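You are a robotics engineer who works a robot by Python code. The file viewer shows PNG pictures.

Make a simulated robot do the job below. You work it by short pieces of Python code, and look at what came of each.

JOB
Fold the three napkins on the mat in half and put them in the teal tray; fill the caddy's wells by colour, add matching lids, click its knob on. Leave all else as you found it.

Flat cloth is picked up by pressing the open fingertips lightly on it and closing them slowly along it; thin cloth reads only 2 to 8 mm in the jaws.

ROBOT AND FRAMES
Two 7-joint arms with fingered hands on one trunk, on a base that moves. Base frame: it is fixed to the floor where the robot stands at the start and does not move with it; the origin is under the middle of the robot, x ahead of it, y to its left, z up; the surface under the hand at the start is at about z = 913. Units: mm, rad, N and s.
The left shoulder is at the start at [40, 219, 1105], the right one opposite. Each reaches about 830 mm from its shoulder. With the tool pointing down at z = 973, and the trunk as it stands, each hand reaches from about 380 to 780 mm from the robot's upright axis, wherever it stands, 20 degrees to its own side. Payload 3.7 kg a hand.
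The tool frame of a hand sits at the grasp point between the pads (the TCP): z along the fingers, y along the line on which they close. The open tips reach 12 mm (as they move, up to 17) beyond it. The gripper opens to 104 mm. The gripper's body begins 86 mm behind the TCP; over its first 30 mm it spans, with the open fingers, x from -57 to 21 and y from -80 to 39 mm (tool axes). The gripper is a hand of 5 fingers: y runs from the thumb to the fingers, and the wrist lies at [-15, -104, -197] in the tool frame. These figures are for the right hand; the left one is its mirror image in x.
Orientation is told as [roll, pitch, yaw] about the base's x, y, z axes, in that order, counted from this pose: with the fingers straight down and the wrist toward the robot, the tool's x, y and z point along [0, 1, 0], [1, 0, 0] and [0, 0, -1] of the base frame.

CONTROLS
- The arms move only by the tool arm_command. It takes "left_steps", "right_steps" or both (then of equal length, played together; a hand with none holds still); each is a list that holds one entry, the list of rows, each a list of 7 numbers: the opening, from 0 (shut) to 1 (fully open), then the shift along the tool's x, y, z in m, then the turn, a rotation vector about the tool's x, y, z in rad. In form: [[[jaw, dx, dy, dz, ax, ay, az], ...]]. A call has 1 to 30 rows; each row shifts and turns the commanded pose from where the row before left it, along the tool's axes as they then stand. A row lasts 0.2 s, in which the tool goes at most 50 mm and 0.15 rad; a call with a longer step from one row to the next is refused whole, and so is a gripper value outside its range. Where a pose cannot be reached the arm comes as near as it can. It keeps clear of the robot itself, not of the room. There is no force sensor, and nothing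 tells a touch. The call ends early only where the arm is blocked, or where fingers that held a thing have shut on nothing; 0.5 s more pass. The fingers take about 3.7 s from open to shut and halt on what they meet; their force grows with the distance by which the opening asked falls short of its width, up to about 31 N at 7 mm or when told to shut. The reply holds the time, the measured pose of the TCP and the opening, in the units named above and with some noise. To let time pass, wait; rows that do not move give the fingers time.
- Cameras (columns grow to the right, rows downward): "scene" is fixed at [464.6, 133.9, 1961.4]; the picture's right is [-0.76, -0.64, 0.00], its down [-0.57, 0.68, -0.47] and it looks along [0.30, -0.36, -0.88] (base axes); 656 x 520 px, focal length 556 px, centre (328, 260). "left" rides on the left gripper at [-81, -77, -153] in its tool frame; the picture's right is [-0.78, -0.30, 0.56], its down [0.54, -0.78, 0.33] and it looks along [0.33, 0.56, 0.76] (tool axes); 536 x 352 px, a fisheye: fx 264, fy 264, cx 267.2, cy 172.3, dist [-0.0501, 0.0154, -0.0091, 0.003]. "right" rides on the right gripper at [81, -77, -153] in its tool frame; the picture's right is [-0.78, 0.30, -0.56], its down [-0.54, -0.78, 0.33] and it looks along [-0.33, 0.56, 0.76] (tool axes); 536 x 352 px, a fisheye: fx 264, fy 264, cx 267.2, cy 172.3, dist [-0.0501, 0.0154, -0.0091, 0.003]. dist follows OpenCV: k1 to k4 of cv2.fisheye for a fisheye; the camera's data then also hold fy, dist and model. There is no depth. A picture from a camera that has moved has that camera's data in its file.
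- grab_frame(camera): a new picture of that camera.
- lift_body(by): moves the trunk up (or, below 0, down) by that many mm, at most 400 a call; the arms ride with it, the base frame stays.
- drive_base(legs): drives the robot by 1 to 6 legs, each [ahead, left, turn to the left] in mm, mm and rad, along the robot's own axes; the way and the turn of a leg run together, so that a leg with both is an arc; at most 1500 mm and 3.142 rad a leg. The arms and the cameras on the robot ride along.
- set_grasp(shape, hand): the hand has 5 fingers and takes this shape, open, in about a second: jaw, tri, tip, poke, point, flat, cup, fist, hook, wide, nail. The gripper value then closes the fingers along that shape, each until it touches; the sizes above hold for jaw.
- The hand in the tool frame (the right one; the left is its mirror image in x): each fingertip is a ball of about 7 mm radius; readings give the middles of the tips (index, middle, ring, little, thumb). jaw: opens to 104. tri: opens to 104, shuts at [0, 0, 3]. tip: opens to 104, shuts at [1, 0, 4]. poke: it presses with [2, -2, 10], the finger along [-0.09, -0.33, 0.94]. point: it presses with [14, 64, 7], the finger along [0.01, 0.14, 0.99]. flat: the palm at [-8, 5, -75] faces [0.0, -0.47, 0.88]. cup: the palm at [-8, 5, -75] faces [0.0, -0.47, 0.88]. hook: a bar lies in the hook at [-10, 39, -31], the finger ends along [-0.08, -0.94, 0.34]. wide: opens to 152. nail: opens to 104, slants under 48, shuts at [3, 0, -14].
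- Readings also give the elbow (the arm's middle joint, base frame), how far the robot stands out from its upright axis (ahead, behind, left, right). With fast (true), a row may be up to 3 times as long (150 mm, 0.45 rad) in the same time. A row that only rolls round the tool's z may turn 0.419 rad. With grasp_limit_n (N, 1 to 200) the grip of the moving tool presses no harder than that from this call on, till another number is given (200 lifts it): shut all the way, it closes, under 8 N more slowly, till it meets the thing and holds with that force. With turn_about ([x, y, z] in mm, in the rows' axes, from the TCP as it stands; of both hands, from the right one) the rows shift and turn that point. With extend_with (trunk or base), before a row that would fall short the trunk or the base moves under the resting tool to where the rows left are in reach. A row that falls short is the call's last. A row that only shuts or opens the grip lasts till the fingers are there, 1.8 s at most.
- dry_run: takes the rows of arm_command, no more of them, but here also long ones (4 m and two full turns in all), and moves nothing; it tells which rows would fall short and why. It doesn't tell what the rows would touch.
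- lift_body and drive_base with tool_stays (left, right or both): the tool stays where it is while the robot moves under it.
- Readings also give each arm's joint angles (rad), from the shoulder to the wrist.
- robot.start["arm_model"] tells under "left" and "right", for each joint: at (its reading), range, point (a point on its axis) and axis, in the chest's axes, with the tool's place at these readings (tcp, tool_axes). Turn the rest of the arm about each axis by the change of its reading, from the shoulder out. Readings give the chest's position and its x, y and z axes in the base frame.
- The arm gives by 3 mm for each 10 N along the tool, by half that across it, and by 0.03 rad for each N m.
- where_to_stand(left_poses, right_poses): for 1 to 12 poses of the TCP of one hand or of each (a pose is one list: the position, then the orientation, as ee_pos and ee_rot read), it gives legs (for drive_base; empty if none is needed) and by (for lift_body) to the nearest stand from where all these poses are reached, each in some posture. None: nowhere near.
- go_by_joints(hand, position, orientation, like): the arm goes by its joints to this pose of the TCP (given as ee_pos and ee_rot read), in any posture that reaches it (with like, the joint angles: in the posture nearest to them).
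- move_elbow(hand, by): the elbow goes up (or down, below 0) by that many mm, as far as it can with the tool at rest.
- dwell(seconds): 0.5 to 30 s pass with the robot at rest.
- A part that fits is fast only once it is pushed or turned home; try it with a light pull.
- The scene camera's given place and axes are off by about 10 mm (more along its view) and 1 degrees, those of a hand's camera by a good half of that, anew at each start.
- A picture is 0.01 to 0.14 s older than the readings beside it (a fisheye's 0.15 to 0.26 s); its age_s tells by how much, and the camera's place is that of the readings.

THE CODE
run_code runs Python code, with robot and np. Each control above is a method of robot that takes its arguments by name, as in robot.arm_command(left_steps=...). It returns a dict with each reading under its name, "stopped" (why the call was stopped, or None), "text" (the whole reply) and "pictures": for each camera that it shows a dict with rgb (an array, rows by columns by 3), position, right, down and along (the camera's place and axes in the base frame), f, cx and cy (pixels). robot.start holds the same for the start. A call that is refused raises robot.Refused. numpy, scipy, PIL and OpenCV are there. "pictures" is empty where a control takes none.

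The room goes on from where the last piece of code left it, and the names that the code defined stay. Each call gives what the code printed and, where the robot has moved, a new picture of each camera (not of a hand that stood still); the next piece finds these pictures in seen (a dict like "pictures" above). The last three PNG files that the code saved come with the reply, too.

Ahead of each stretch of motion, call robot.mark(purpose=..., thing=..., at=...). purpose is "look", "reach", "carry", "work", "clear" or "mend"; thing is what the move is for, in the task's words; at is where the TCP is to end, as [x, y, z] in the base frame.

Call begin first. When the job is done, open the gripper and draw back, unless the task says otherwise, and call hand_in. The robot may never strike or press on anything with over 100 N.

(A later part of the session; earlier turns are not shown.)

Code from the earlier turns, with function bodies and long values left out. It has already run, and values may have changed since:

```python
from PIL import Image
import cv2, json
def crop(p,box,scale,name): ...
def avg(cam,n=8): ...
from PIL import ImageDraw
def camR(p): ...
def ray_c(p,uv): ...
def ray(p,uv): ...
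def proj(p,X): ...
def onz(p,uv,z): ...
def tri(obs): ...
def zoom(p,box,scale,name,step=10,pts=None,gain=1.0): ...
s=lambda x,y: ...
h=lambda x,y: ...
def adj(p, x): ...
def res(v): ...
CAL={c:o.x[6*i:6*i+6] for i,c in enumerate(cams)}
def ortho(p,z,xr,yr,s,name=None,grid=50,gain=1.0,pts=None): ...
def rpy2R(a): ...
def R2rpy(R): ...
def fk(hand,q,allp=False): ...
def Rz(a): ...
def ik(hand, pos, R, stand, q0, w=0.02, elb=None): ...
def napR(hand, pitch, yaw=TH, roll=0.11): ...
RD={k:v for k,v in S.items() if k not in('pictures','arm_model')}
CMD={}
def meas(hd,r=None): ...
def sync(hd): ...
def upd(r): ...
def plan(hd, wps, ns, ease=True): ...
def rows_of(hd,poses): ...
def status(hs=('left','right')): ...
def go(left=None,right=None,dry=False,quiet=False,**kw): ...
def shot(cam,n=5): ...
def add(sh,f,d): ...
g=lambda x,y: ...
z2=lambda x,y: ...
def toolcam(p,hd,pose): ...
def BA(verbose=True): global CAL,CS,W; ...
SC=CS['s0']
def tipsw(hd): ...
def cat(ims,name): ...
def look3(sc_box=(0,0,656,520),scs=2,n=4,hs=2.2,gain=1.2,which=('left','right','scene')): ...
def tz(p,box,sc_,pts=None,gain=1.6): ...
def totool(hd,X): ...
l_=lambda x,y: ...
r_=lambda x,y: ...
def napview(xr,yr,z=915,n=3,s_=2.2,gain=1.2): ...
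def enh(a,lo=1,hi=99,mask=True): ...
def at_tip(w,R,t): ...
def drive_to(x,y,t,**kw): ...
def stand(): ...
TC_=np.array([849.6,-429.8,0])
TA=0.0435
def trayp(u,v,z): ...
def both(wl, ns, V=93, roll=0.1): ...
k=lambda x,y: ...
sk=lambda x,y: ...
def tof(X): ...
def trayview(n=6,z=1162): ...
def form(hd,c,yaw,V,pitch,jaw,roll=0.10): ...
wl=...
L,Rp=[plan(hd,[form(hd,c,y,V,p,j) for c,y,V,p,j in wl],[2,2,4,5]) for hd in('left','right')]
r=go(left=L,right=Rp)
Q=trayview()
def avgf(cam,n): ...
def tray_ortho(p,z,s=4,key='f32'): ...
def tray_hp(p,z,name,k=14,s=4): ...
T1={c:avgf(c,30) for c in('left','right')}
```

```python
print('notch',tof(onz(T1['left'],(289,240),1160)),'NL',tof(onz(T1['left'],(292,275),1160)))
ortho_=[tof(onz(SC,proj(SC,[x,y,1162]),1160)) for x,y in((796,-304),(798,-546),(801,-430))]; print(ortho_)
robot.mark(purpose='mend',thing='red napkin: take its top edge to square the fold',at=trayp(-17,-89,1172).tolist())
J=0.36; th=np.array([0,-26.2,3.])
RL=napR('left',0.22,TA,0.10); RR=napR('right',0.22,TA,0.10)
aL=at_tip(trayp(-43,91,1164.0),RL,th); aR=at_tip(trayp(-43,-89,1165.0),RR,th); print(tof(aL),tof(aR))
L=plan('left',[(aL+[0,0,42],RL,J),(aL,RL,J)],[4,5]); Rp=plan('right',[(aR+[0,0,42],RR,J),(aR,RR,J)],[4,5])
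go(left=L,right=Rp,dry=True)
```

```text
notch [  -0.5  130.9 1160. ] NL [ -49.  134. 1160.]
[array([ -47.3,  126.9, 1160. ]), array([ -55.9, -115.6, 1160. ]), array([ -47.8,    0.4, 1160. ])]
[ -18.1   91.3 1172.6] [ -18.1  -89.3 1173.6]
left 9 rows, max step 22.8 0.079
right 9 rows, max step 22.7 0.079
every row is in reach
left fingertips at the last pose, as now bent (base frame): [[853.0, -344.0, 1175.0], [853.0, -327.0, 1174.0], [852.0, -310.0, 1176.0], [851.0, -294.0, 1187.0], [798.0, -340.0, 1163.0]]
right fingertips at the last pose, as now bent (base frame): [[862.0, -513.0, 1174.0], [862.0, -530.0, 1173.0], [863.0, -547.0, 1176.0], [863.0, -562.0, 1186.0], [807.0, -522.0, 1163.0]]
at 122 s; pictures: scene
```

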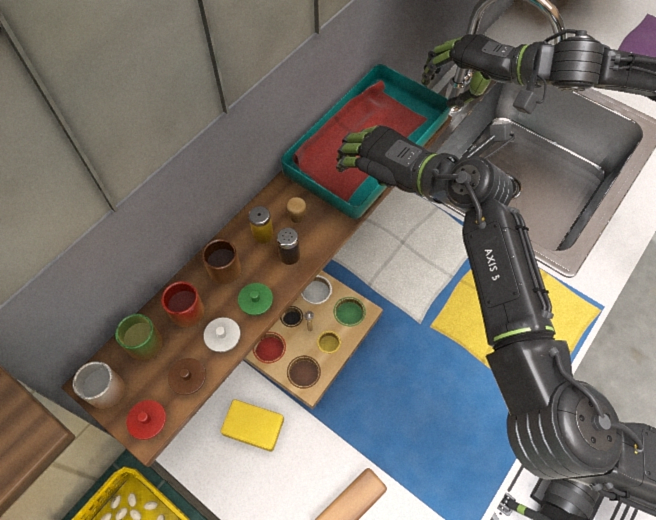

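```python
aL=at_tip(trayp(-41,93,1164.0),RL,th); aR=at_tip(trayp(-44,-89,1165.0),RR,th)
L=plan('left',[(aL+[0,0,42],RL,J),(aL,RL,J)],[4,6]); Rp=plan('right',[(aR+[0,0,42],RR,J),(aR,RR,J)],[4,6])
r=go(left=L,right=Rp)
print([tof(t) for t in tipsw('left')],[tof(t) for t in tipsw('right')])
Q=trayview()
```

```text
t 124.6 stopped: None | base [61.0, -468.5, 0.041] chest [67.2, -466.3, 1224.5]
  left pos [ 825.9 -337.4 1177. ] dev [-3.6 -0.1  4.4] rotdev [-0.001, 0.005, 0.001] w 38.2 elb [405.0, -216.8, 1297.3] q [1.806, 0.113, -1.681, 0.545, 1.445, -0.913, 0.548]
  right pos [ 830.7 -520.4 1180. ] dev [-3.7 -0.6  6.4] rotdev [0.003, -0.003, -0.005] w 35.0 elb [427.9, -681.9, 1273.0] q [1.705, 0.094, -1.292, 0.567, 1.068, -1.021, 0.543]
[array([   6.5,   87.1, 1178.8]), array([   6.2,  103.1, 1177. ]), array([   7.4,  121. , 1180. ]), array([   6.3,  137.7, 1190.6]), array([ -43.8,   93.2, 1168.9])] [array([   3.6,  -84.1, 1182.5]), array([   3.3, -101.2, 1181.1]), array([   3.2, -117.6, 1183.4]), array([   3.6, -132.4, 1193.8]), array([ -45.8,  -88.8, 1172.3])]
at 125 s; pictures: scene, right, left, a.png, b.png, c.png
```

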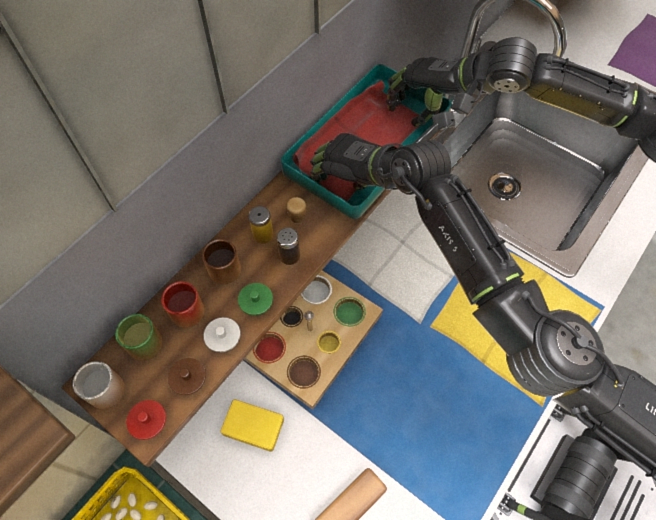

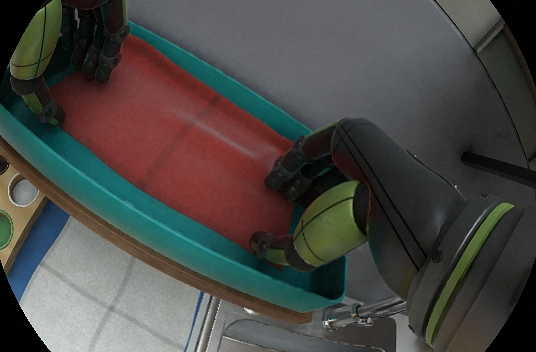

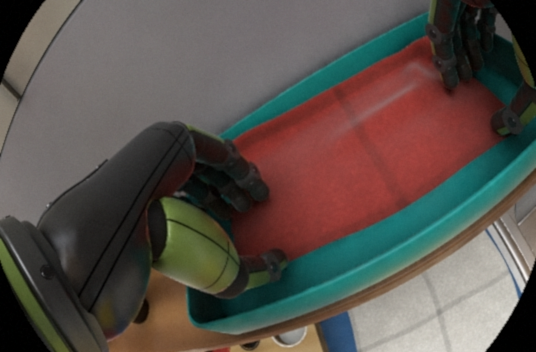

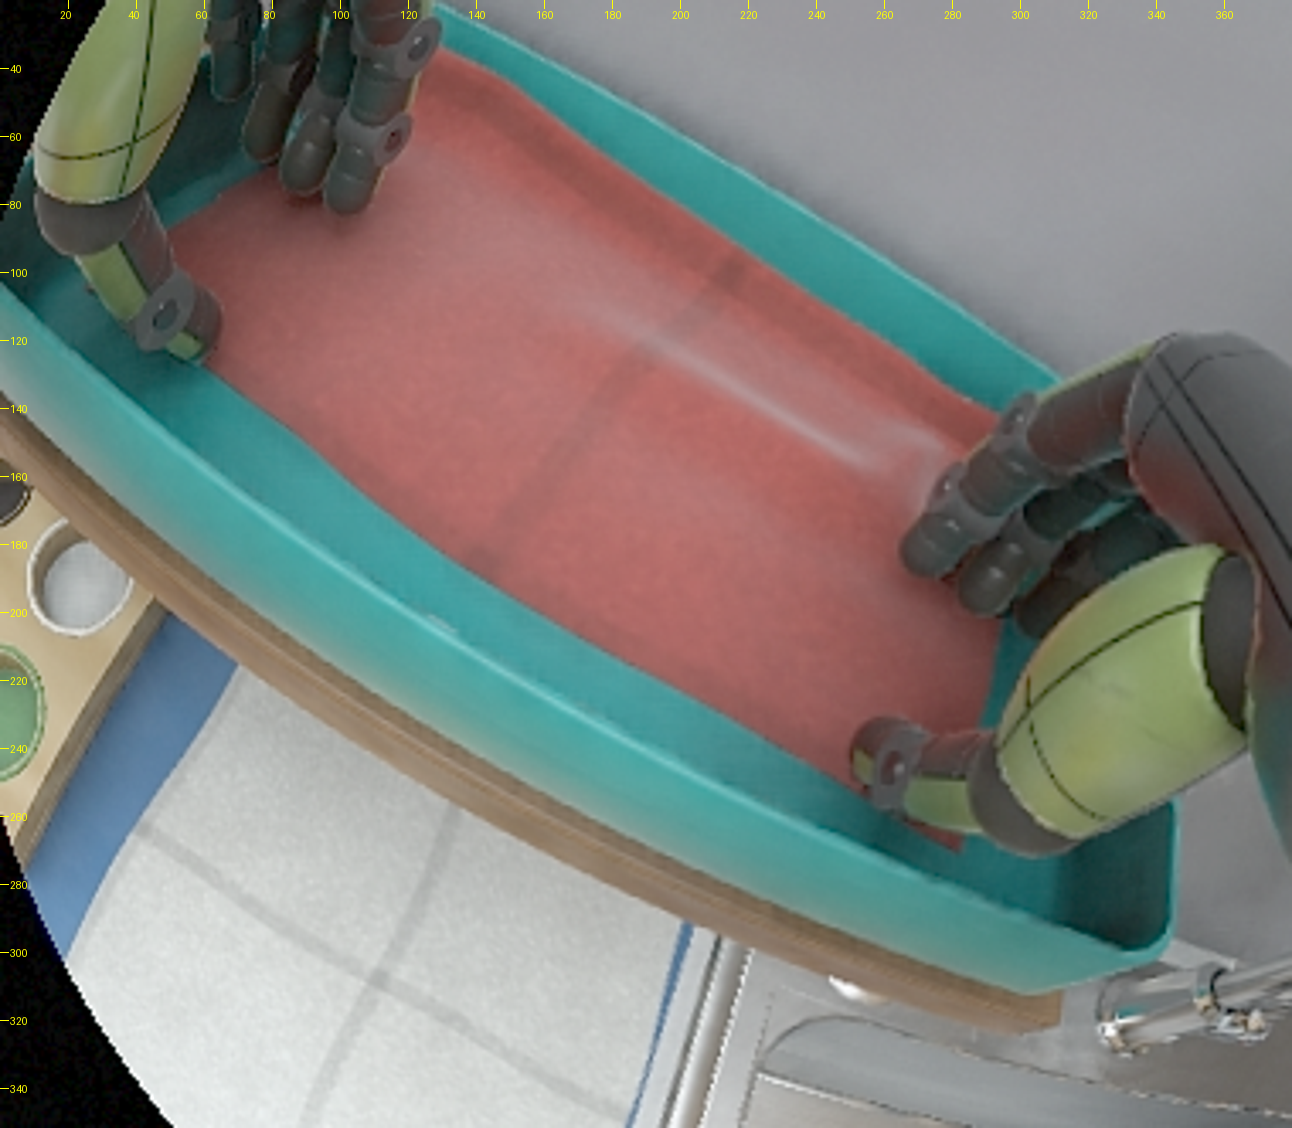

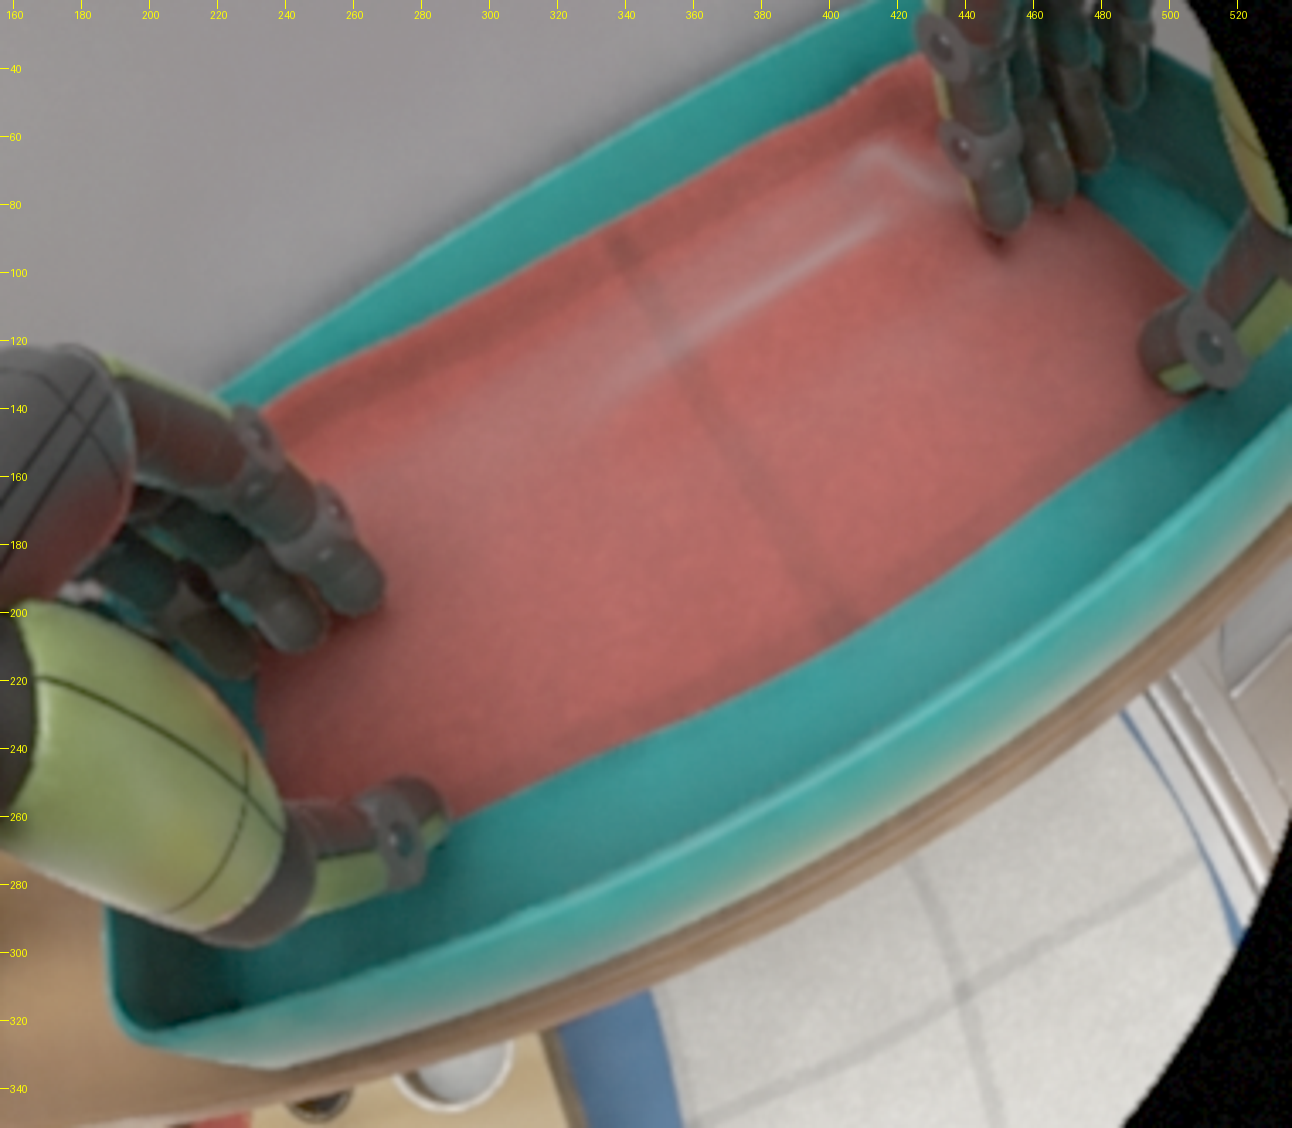

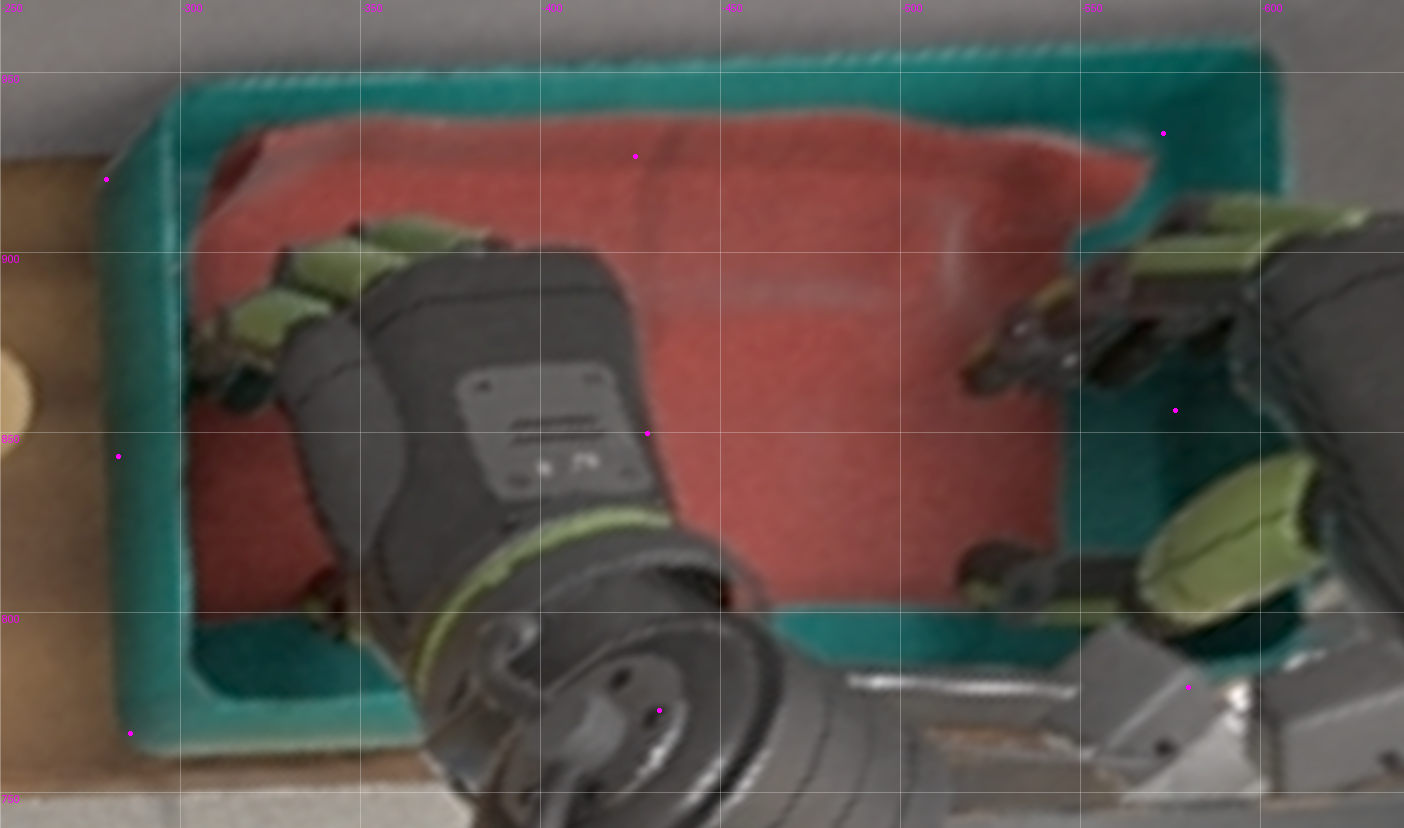

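```python
status()
print(CMD)
```

```text
t 124.6 stopped: None | base [61.0, -468.5, 0.041] chest [67.2, -466.3, 1224.5]
  left pos [ 825.9 -337.4 1177. ] dev [-3.6 -0.1  4.4] rotdev [-0.001, 0.005, 0.001] w 38.2 elb [405.0, -216.8, 1297.3] q [1.806, 0.113, -1.681, 0.545, 1.445, -0.913, 0.548]
  right pos [ 830.7 -520.4 1180. ] dev [-3.7 -0.6  6.4] rotdev [0.003, -0.003, -0.005] w 35.0 elb [427.9, -681.9, 1273.0] q [1.705, 0.094, -1.292, 0.567, 1.068, -1.021, 0.543]
{'left': (array([ 829.5, -337.3, 1172.6]), array([[-0. ,  1. ,  0.2],
       [ 1. ,  0. , -0.1],
       [-0.1,  0.2, -1. ]]), 0.36), 'right': (array([ 834.4, -519.8, 1173.6]), array([[-0.1,  1. ,  0.2],
       [ 1. ,  0. ,  0.1],
       [ 0.1,  0.2, -1. ]]), 0.36)}
at 125 s; pictures: none, as the robot has not moved
```

```python
np.set_printoptions(precision=2,suppress=True,linewidth=160)
Q=trayview()
for hd in('left','right'):
    print(hd,[np.round(tof(t),1).tolist() for t in tipsw(hd)])
```

```text
left [[6.5, 87.1, 1178.8], [6.2, 103.1, 1177.0], [7.4, 121.0, 1180.0], [6.3, 137.7, 1190.6], [-43.8, 93.2, 1168.9]]
right [[3.6, -84.1, 1182.5], [3.3, -101.2, 1181.1], [3.2, -117.6, 1183.4], [3.6, -132.4, 1193.8], [-45.8, -88.8, 1172.3]]
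at 125 s; pictures: a.png, b.png, c.png
```

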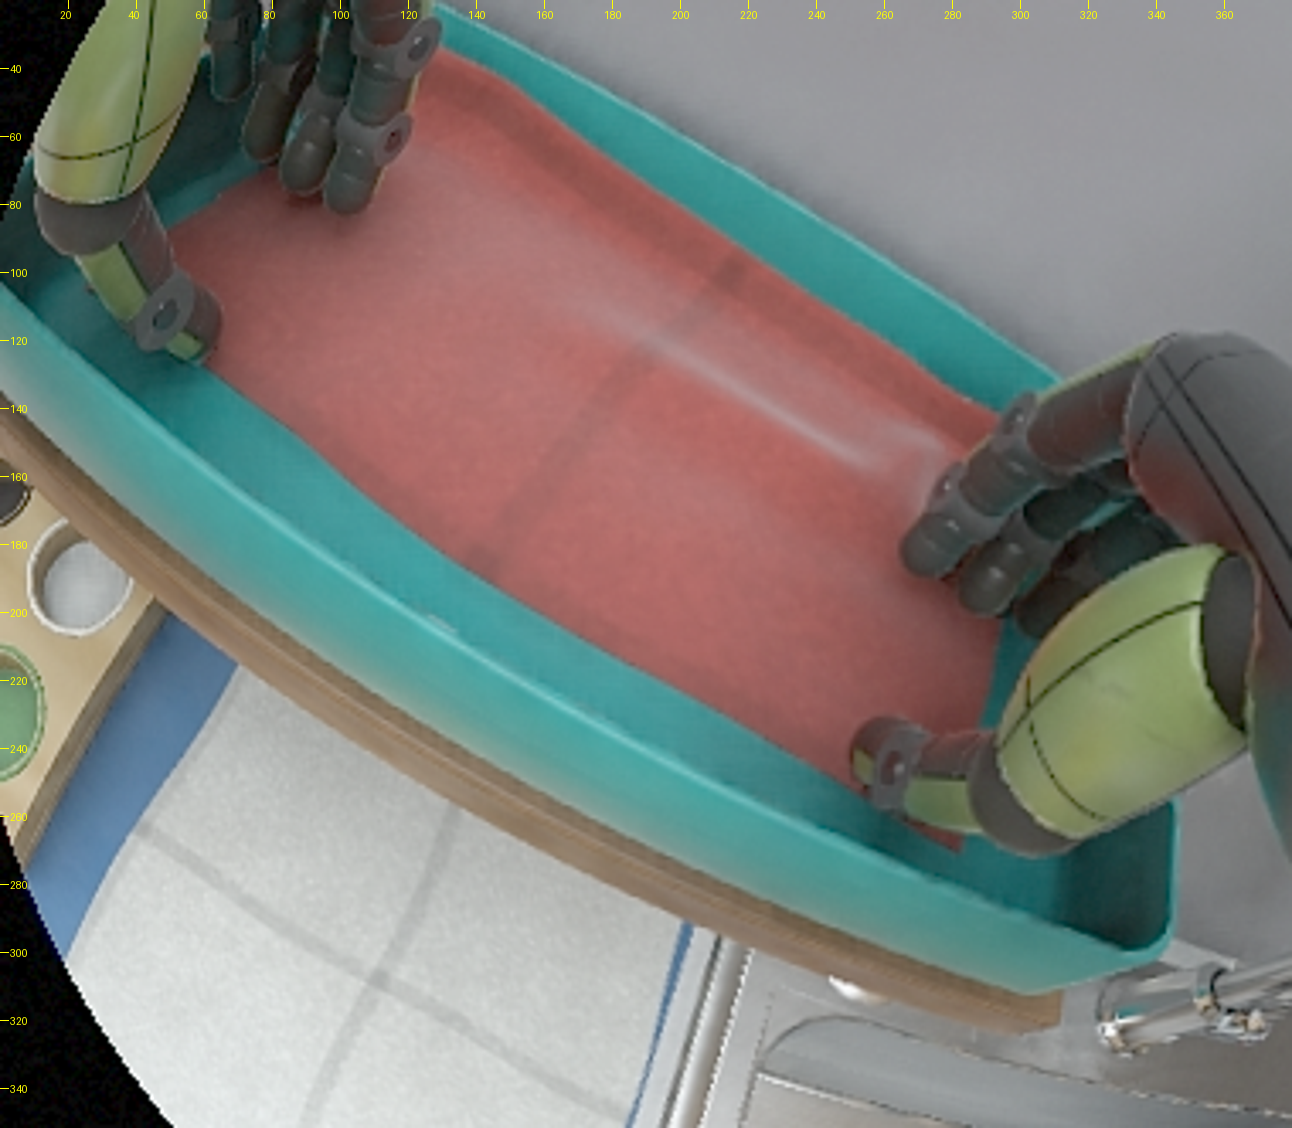

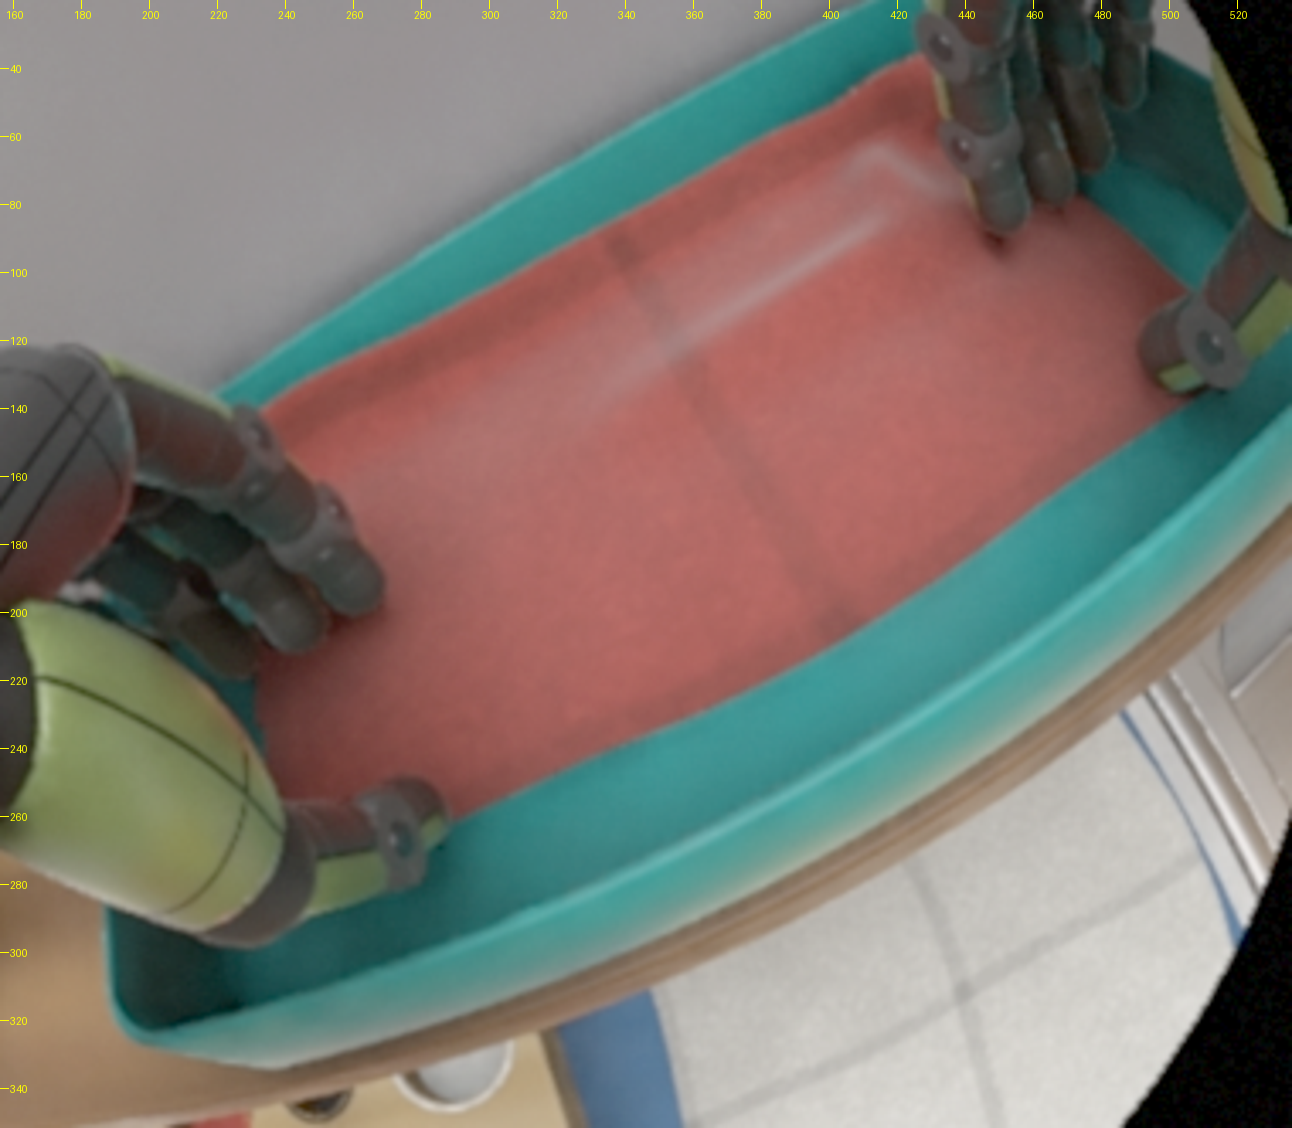

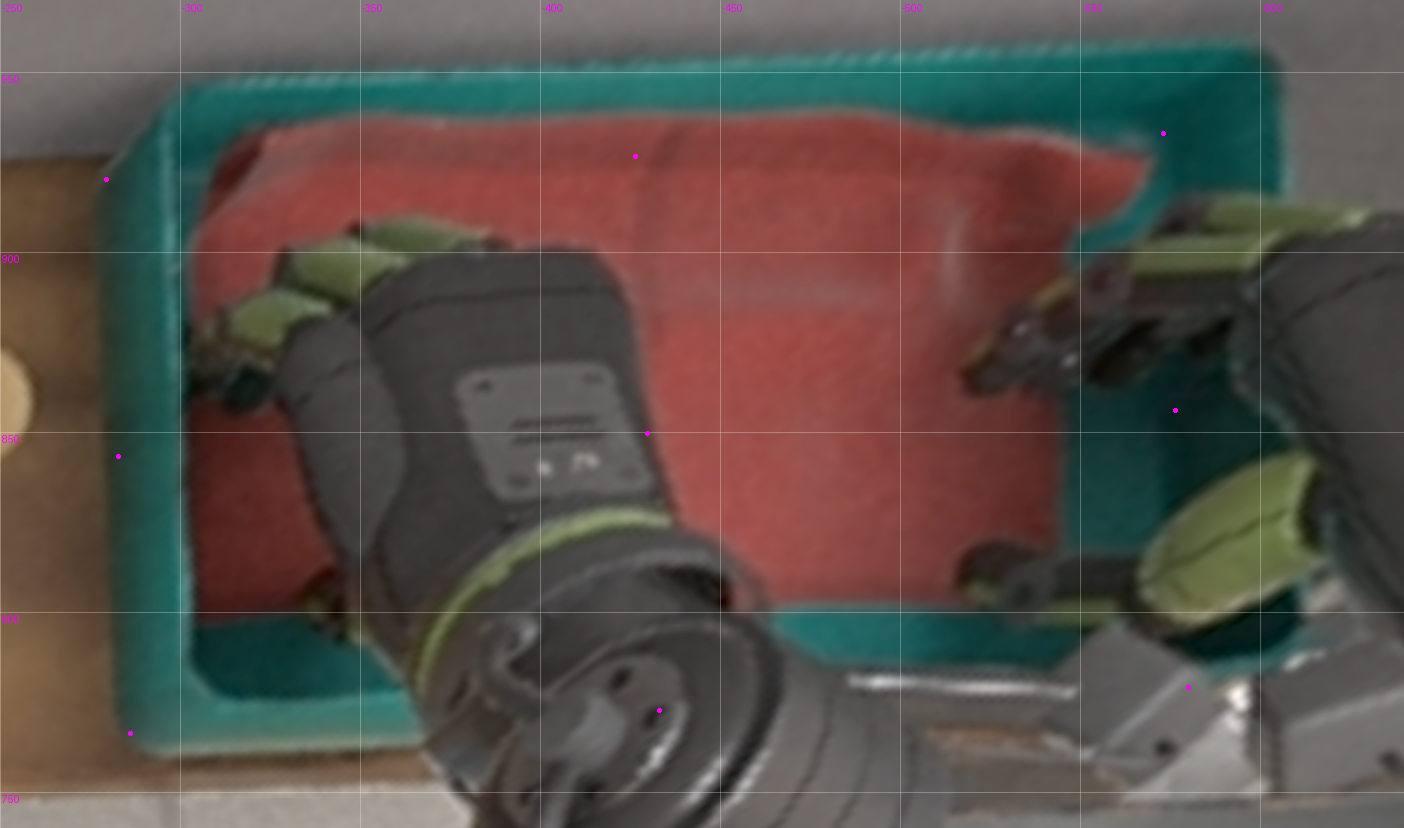

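```python
print(RD['left_fingertips'],RD['right_fingertips'])
thL=np.array(RD['left_fingertips'][4],float); thR=np.array(RD['right_fingertips'][4],float)
for hd,th in(('left',thL),('right',thR)):
    print(hd,'cmd thumb',tof(CMD[hd][0]+CMD[hd][1]@th))
def thumb_pose(hd,u,v,z,pitch,jaw=0.36):
    R=napR(hd,pitch,TA,0.10); th=thL if hd=='left' else thR
    return (at_tip(trayp(u,v,z),R,th),R,jaw)
for pit in(0.22,0.26,0.3):
  L=plan('left',[thumb_pose('left',-41+16,93.2,1166.1,pit)],[5]); R_=plan('right',[thumb_pose('right',-42.5+16,-88.4,1171.0,pit)],[5])
  go(L,R_,dry=True)
```

```text
[[-5.9, 25.9, 4.4], [10.2, 25.3, 4.5], [27.8, 27.1, 0.0], [43.3, 28.3, -12.2], [0.2, -25.3, 2.8]] [[5.4, 26.3, 4.0], [-11.8, 25.8, 3.5], [-27.9, 26.3, -0.4], [-41.6, 29.0, -11.9], [0.5, -24.1, 2.5]]
left cmd thumb [ -40.16   93.22 1164.37]
right cmd thumb [ -42.07  -88.55 1165.99]
left 5 rows, max step 3.9 0.0
right 5 rows, max step 4.2 0.0
right hand would fall short: row 5 (row 5: joint 4 at its end (1 is at the shoulder); short by 3.0 mm and 0.0 rad; no clear posture reaches the last pose from here; it does with the base 100.0 mm ahead and 0.0 to the left; it does with the tool turned by [0.384, -0.349, 0.052] rad about the base axes; with extend_with the robot looks for a place from which the rows are in reach)
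left fingertips at the last pose, as now bent (base frame): [[869.0, -342.0, 1177.0], [868.0, -325.0, 1175.0], [868.0, -307.0, 1177.0], [867.0, -291.0, 1188.0], [819.0, -338.0, 1166.0]]
right fingertips at the last pose, as now bent (base frame): [[874.0, -512.0, 1180.0], [875.0, -529.0, 1178.0], [875.0, -546.0, 1180.0], [877.0, -561.0, 1191.0], [825.0, -520.0, 1169.0]]
left 5 rows, max step 3.9 0.01
right 5 rows, max step 4.2 0.01
every row is in reach
left fingertips at the last pose, as now bent (base frame): [[868.0, -342.0, 1179.0], [868.0, -325.0, 1177.0], [868.0, -307.0, 1179.0], [866.0, -291.0, 1190.0], [819.0, -338.0, 1166.0]]
right fingertips at the last pose, as now bent (base frame): [[874.0, -512.0, 1182.0], [875.0, -529.0, 1180.0], [875.0, -546.0, 1182.0], [876.0, -561.0, 1193.0], [825.0, -520.0, 1169.0]]
left 5 rows, max step 3.8 0.021
right 5 rows, max step 4.2 0.021
every row is in reach
left fingertips at the last pose, as now bent (base frame): [[868.0, -341.0, 1181.0], [867.0, -325.0, 1179.0], [867.0, -307.0, 1181.0], [865.0, -291.0, 1192.0], [819.0, -337.0, 1166.0]]
right fingertips at the last pose, as now bent (base frame): [[873.0, -512.0, 1183.0], [874.0, -529.0, 1182.0], [874.0, -546.0, 1184.0], [875.0, -561.0, 1195.0], [826.0, -520.0, 1169.0]]
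at 125 s; pictures: scene
```

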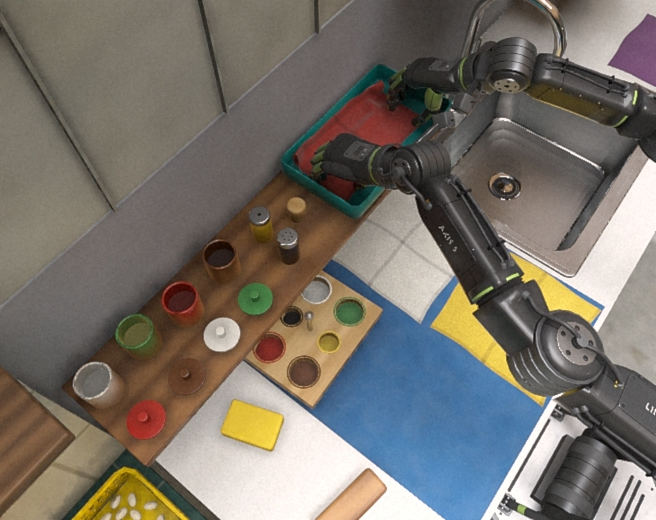

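```python
robot.mark(purpose='mend',thing='red napkin',at=trayp(-5,0,1175).tolist())
L=plan('left',[thumb_pose('left',-40+14,93.2,1166.0,0.25)],[5]); R_=plan('right',[thumb_pose('right',-42+15,-88.4,1170.6,0.25)],[5])
go(L,R_)
for hd in('left','right'):
    print(hd,[np.round(tof(t),1).tolist() for t in tipsw(hd)])
Q=trayview()
```

```text
t 126.1 stopped: None | base [61.0, -468.4, 0.041] chest [68.1, -465.7, 1224.6]
  left pos [ 840.4 -336.2 1178.2] dev [-2.96  0.5   3.22] rotdev [-0.001, 0.009, -0.004] w 38.6 elb [407.1, -240.9, 1291.0] q [1.784, 0.038, -1.646, 0.377, 1.47, -0.88, 0.435]
  right pos [ 846.1 -518.5 1182. ] dev [-3.13  0.55  3.08] rotdev [0.005, 0.007, -0.0] w 36.2 elb [426.0, -651.8, 1278.9] q [1.724, 0.0, -1.26, 0.36, 1.096, -0.953, 0.422]
left [[20.9, 87.5, 1180.7], [20.8, 103.5, 1178.9], [22.0, 121.5, 1181.9], [20.7, 138.1, 1192.5], [-31.4, 93.9, 1168.9]]
right [[19.0, -82.7, 1185.0], [18.8, -99.9, 1183.6], [18.7, -116.3, 1185.9], [18.9, -131.1, 1196.2], [-32.5, -88.1, 1172.0]]
at 126 s; pictures: scene, right, left, a.png, b.png, c.png
```

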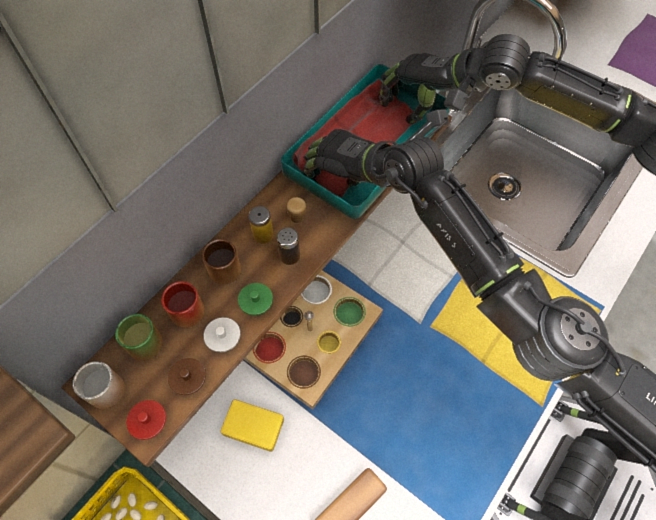

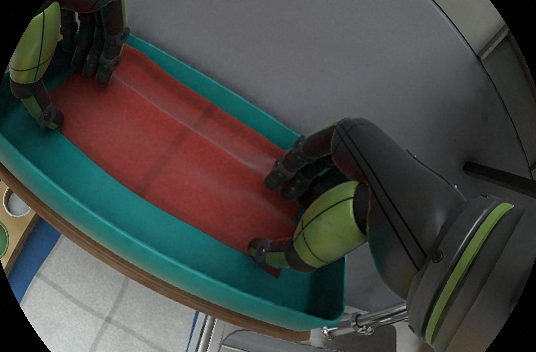

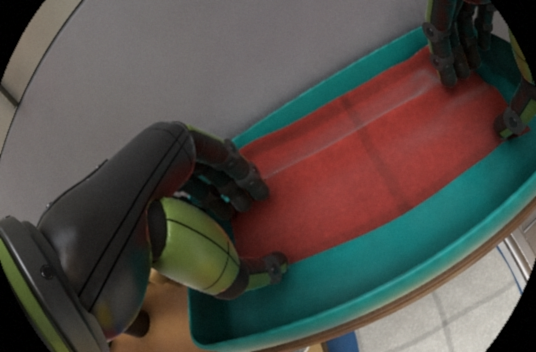

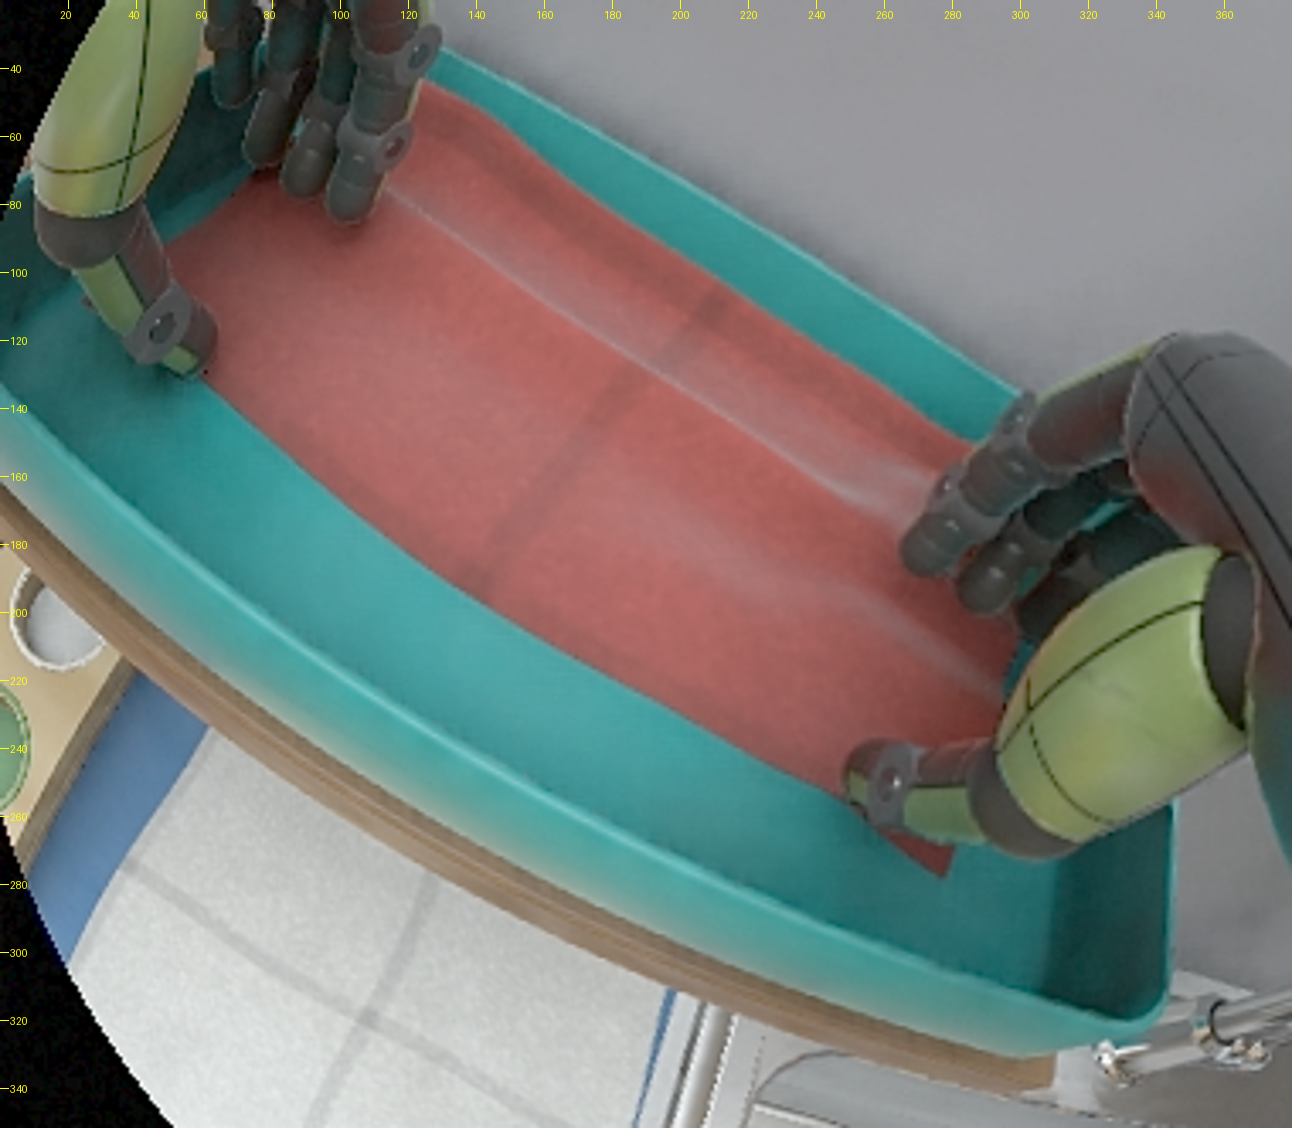

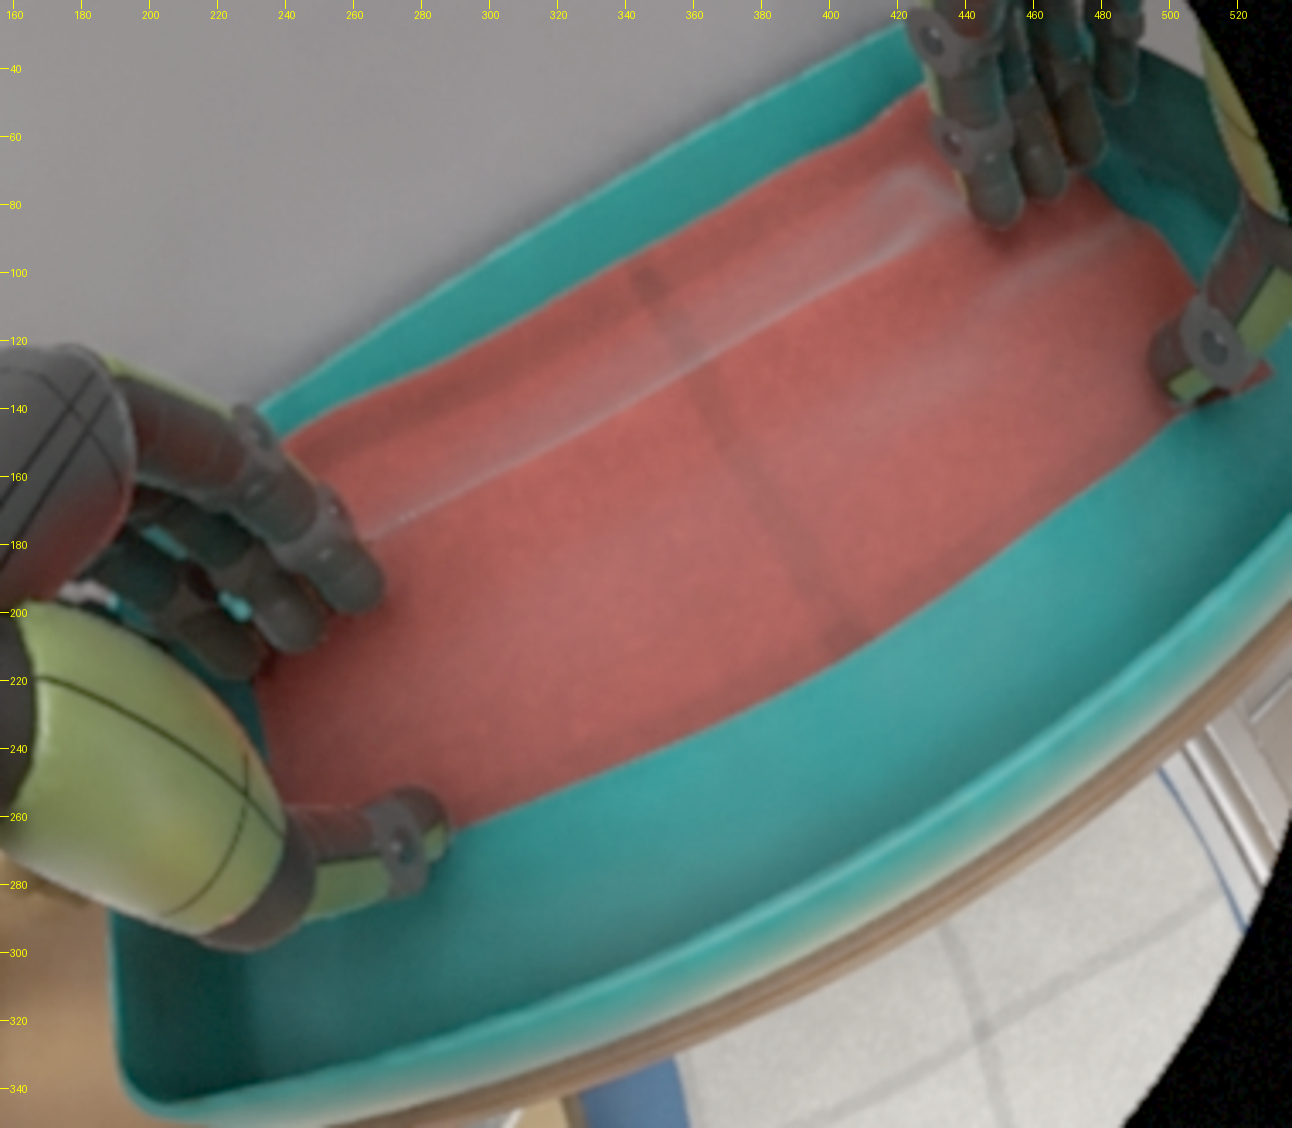

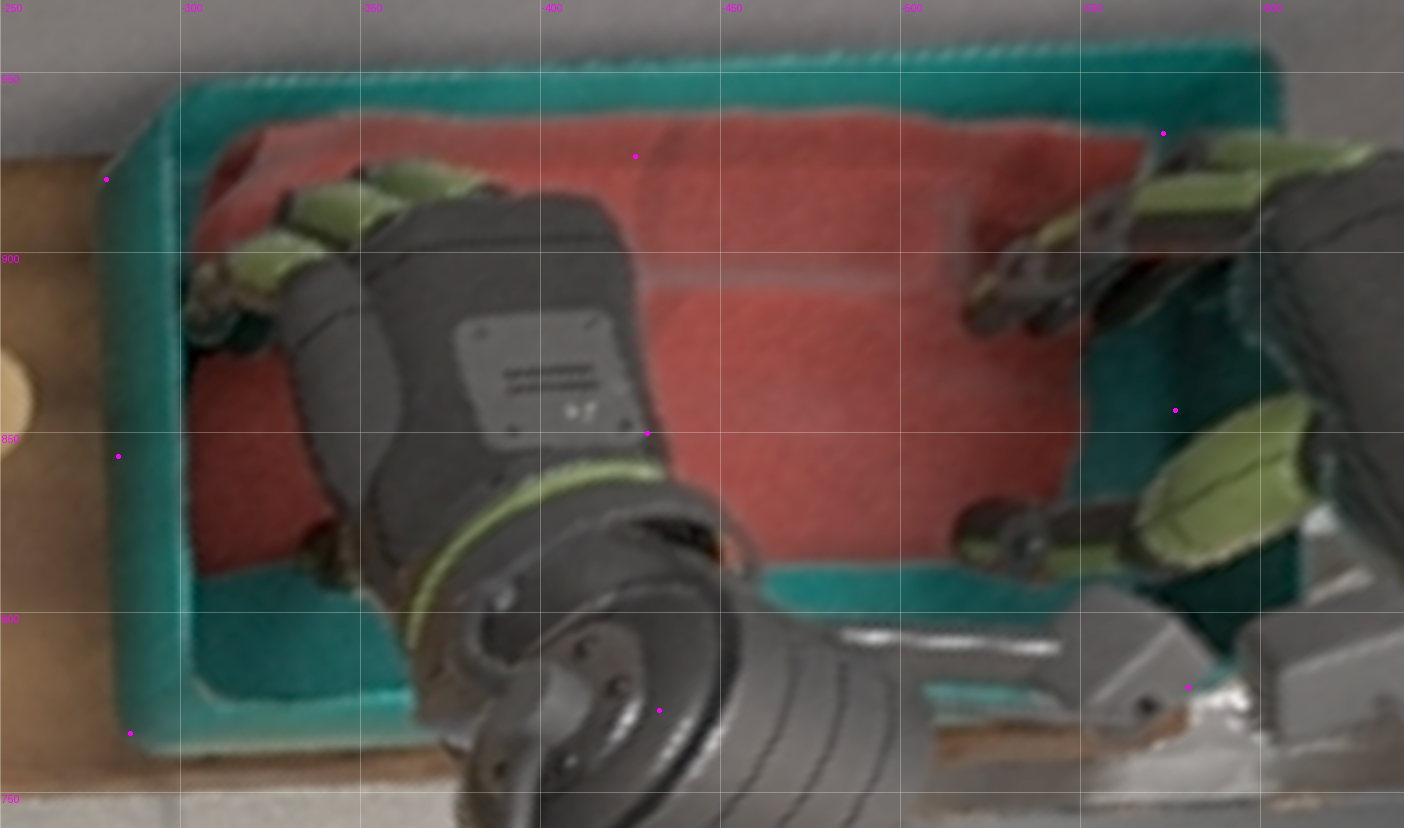

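```python
def closeplan(hd,dz,du=0,n=6):
    p,R,j=CMD[hd]
    rows=[(p+np.array([du*np.cos(TA),du*np.sin(TA),dz])*(i+1)/n,R,0.0) for i in range(n)]
    return rows+[rows[-1]]
go(closeplan('left',-4.0),closeplan('right',-2.8),grasp_limit_n=14)
for hd in('left','right'):
    print(hd,[np.round(tof(t),1).tolist() for t in tipsw(hd)])
Q=trayview()
```

```text
t 132.5 stopped: None | base [61.0, -468.5, 0.041] chest [70.0, -466.1, 1224.5]
  left pos [ 842.3 -336.6 1173.4] dev [-1.06  0.1   2.42] rotdev [-0.001, -0.0, -0.006] w 0.0 elb [406.8, -232.0, 1290.1] q [1.78, 0.065, -1.658, 0.435, 1.449, -0.862, 0.476]
  right pos [ 848.7 -518.8 1177.4] dev [-0.53  0.25  1.28] rotdev [0.003, 0.002, -0.003] w 0.0 elb [425.8, -654.0, 1276.8] q [1.714, 0.009, -1.265, 0.379, 1.087, -0.946, 0.438]
left [[2.6, 85.6, 1171.5], [-2.3, 104.7, 1168.5], [-3.2, 120.9, 1169.4], [-3.6, 135.5, 1181.8], [-4.6, 93.1, 1170.5]]
right [[1.1, -81.4, 1174.4], [-4.2, -99.5, 1172.0], [-5.6, -115.7, 1174.2], [-4.9, -133.4, 1185.5], [-4.9, -89.1, 1175.0]]
at 134 s; pictures: scene, right, left, a.png, b.png, c.png
```

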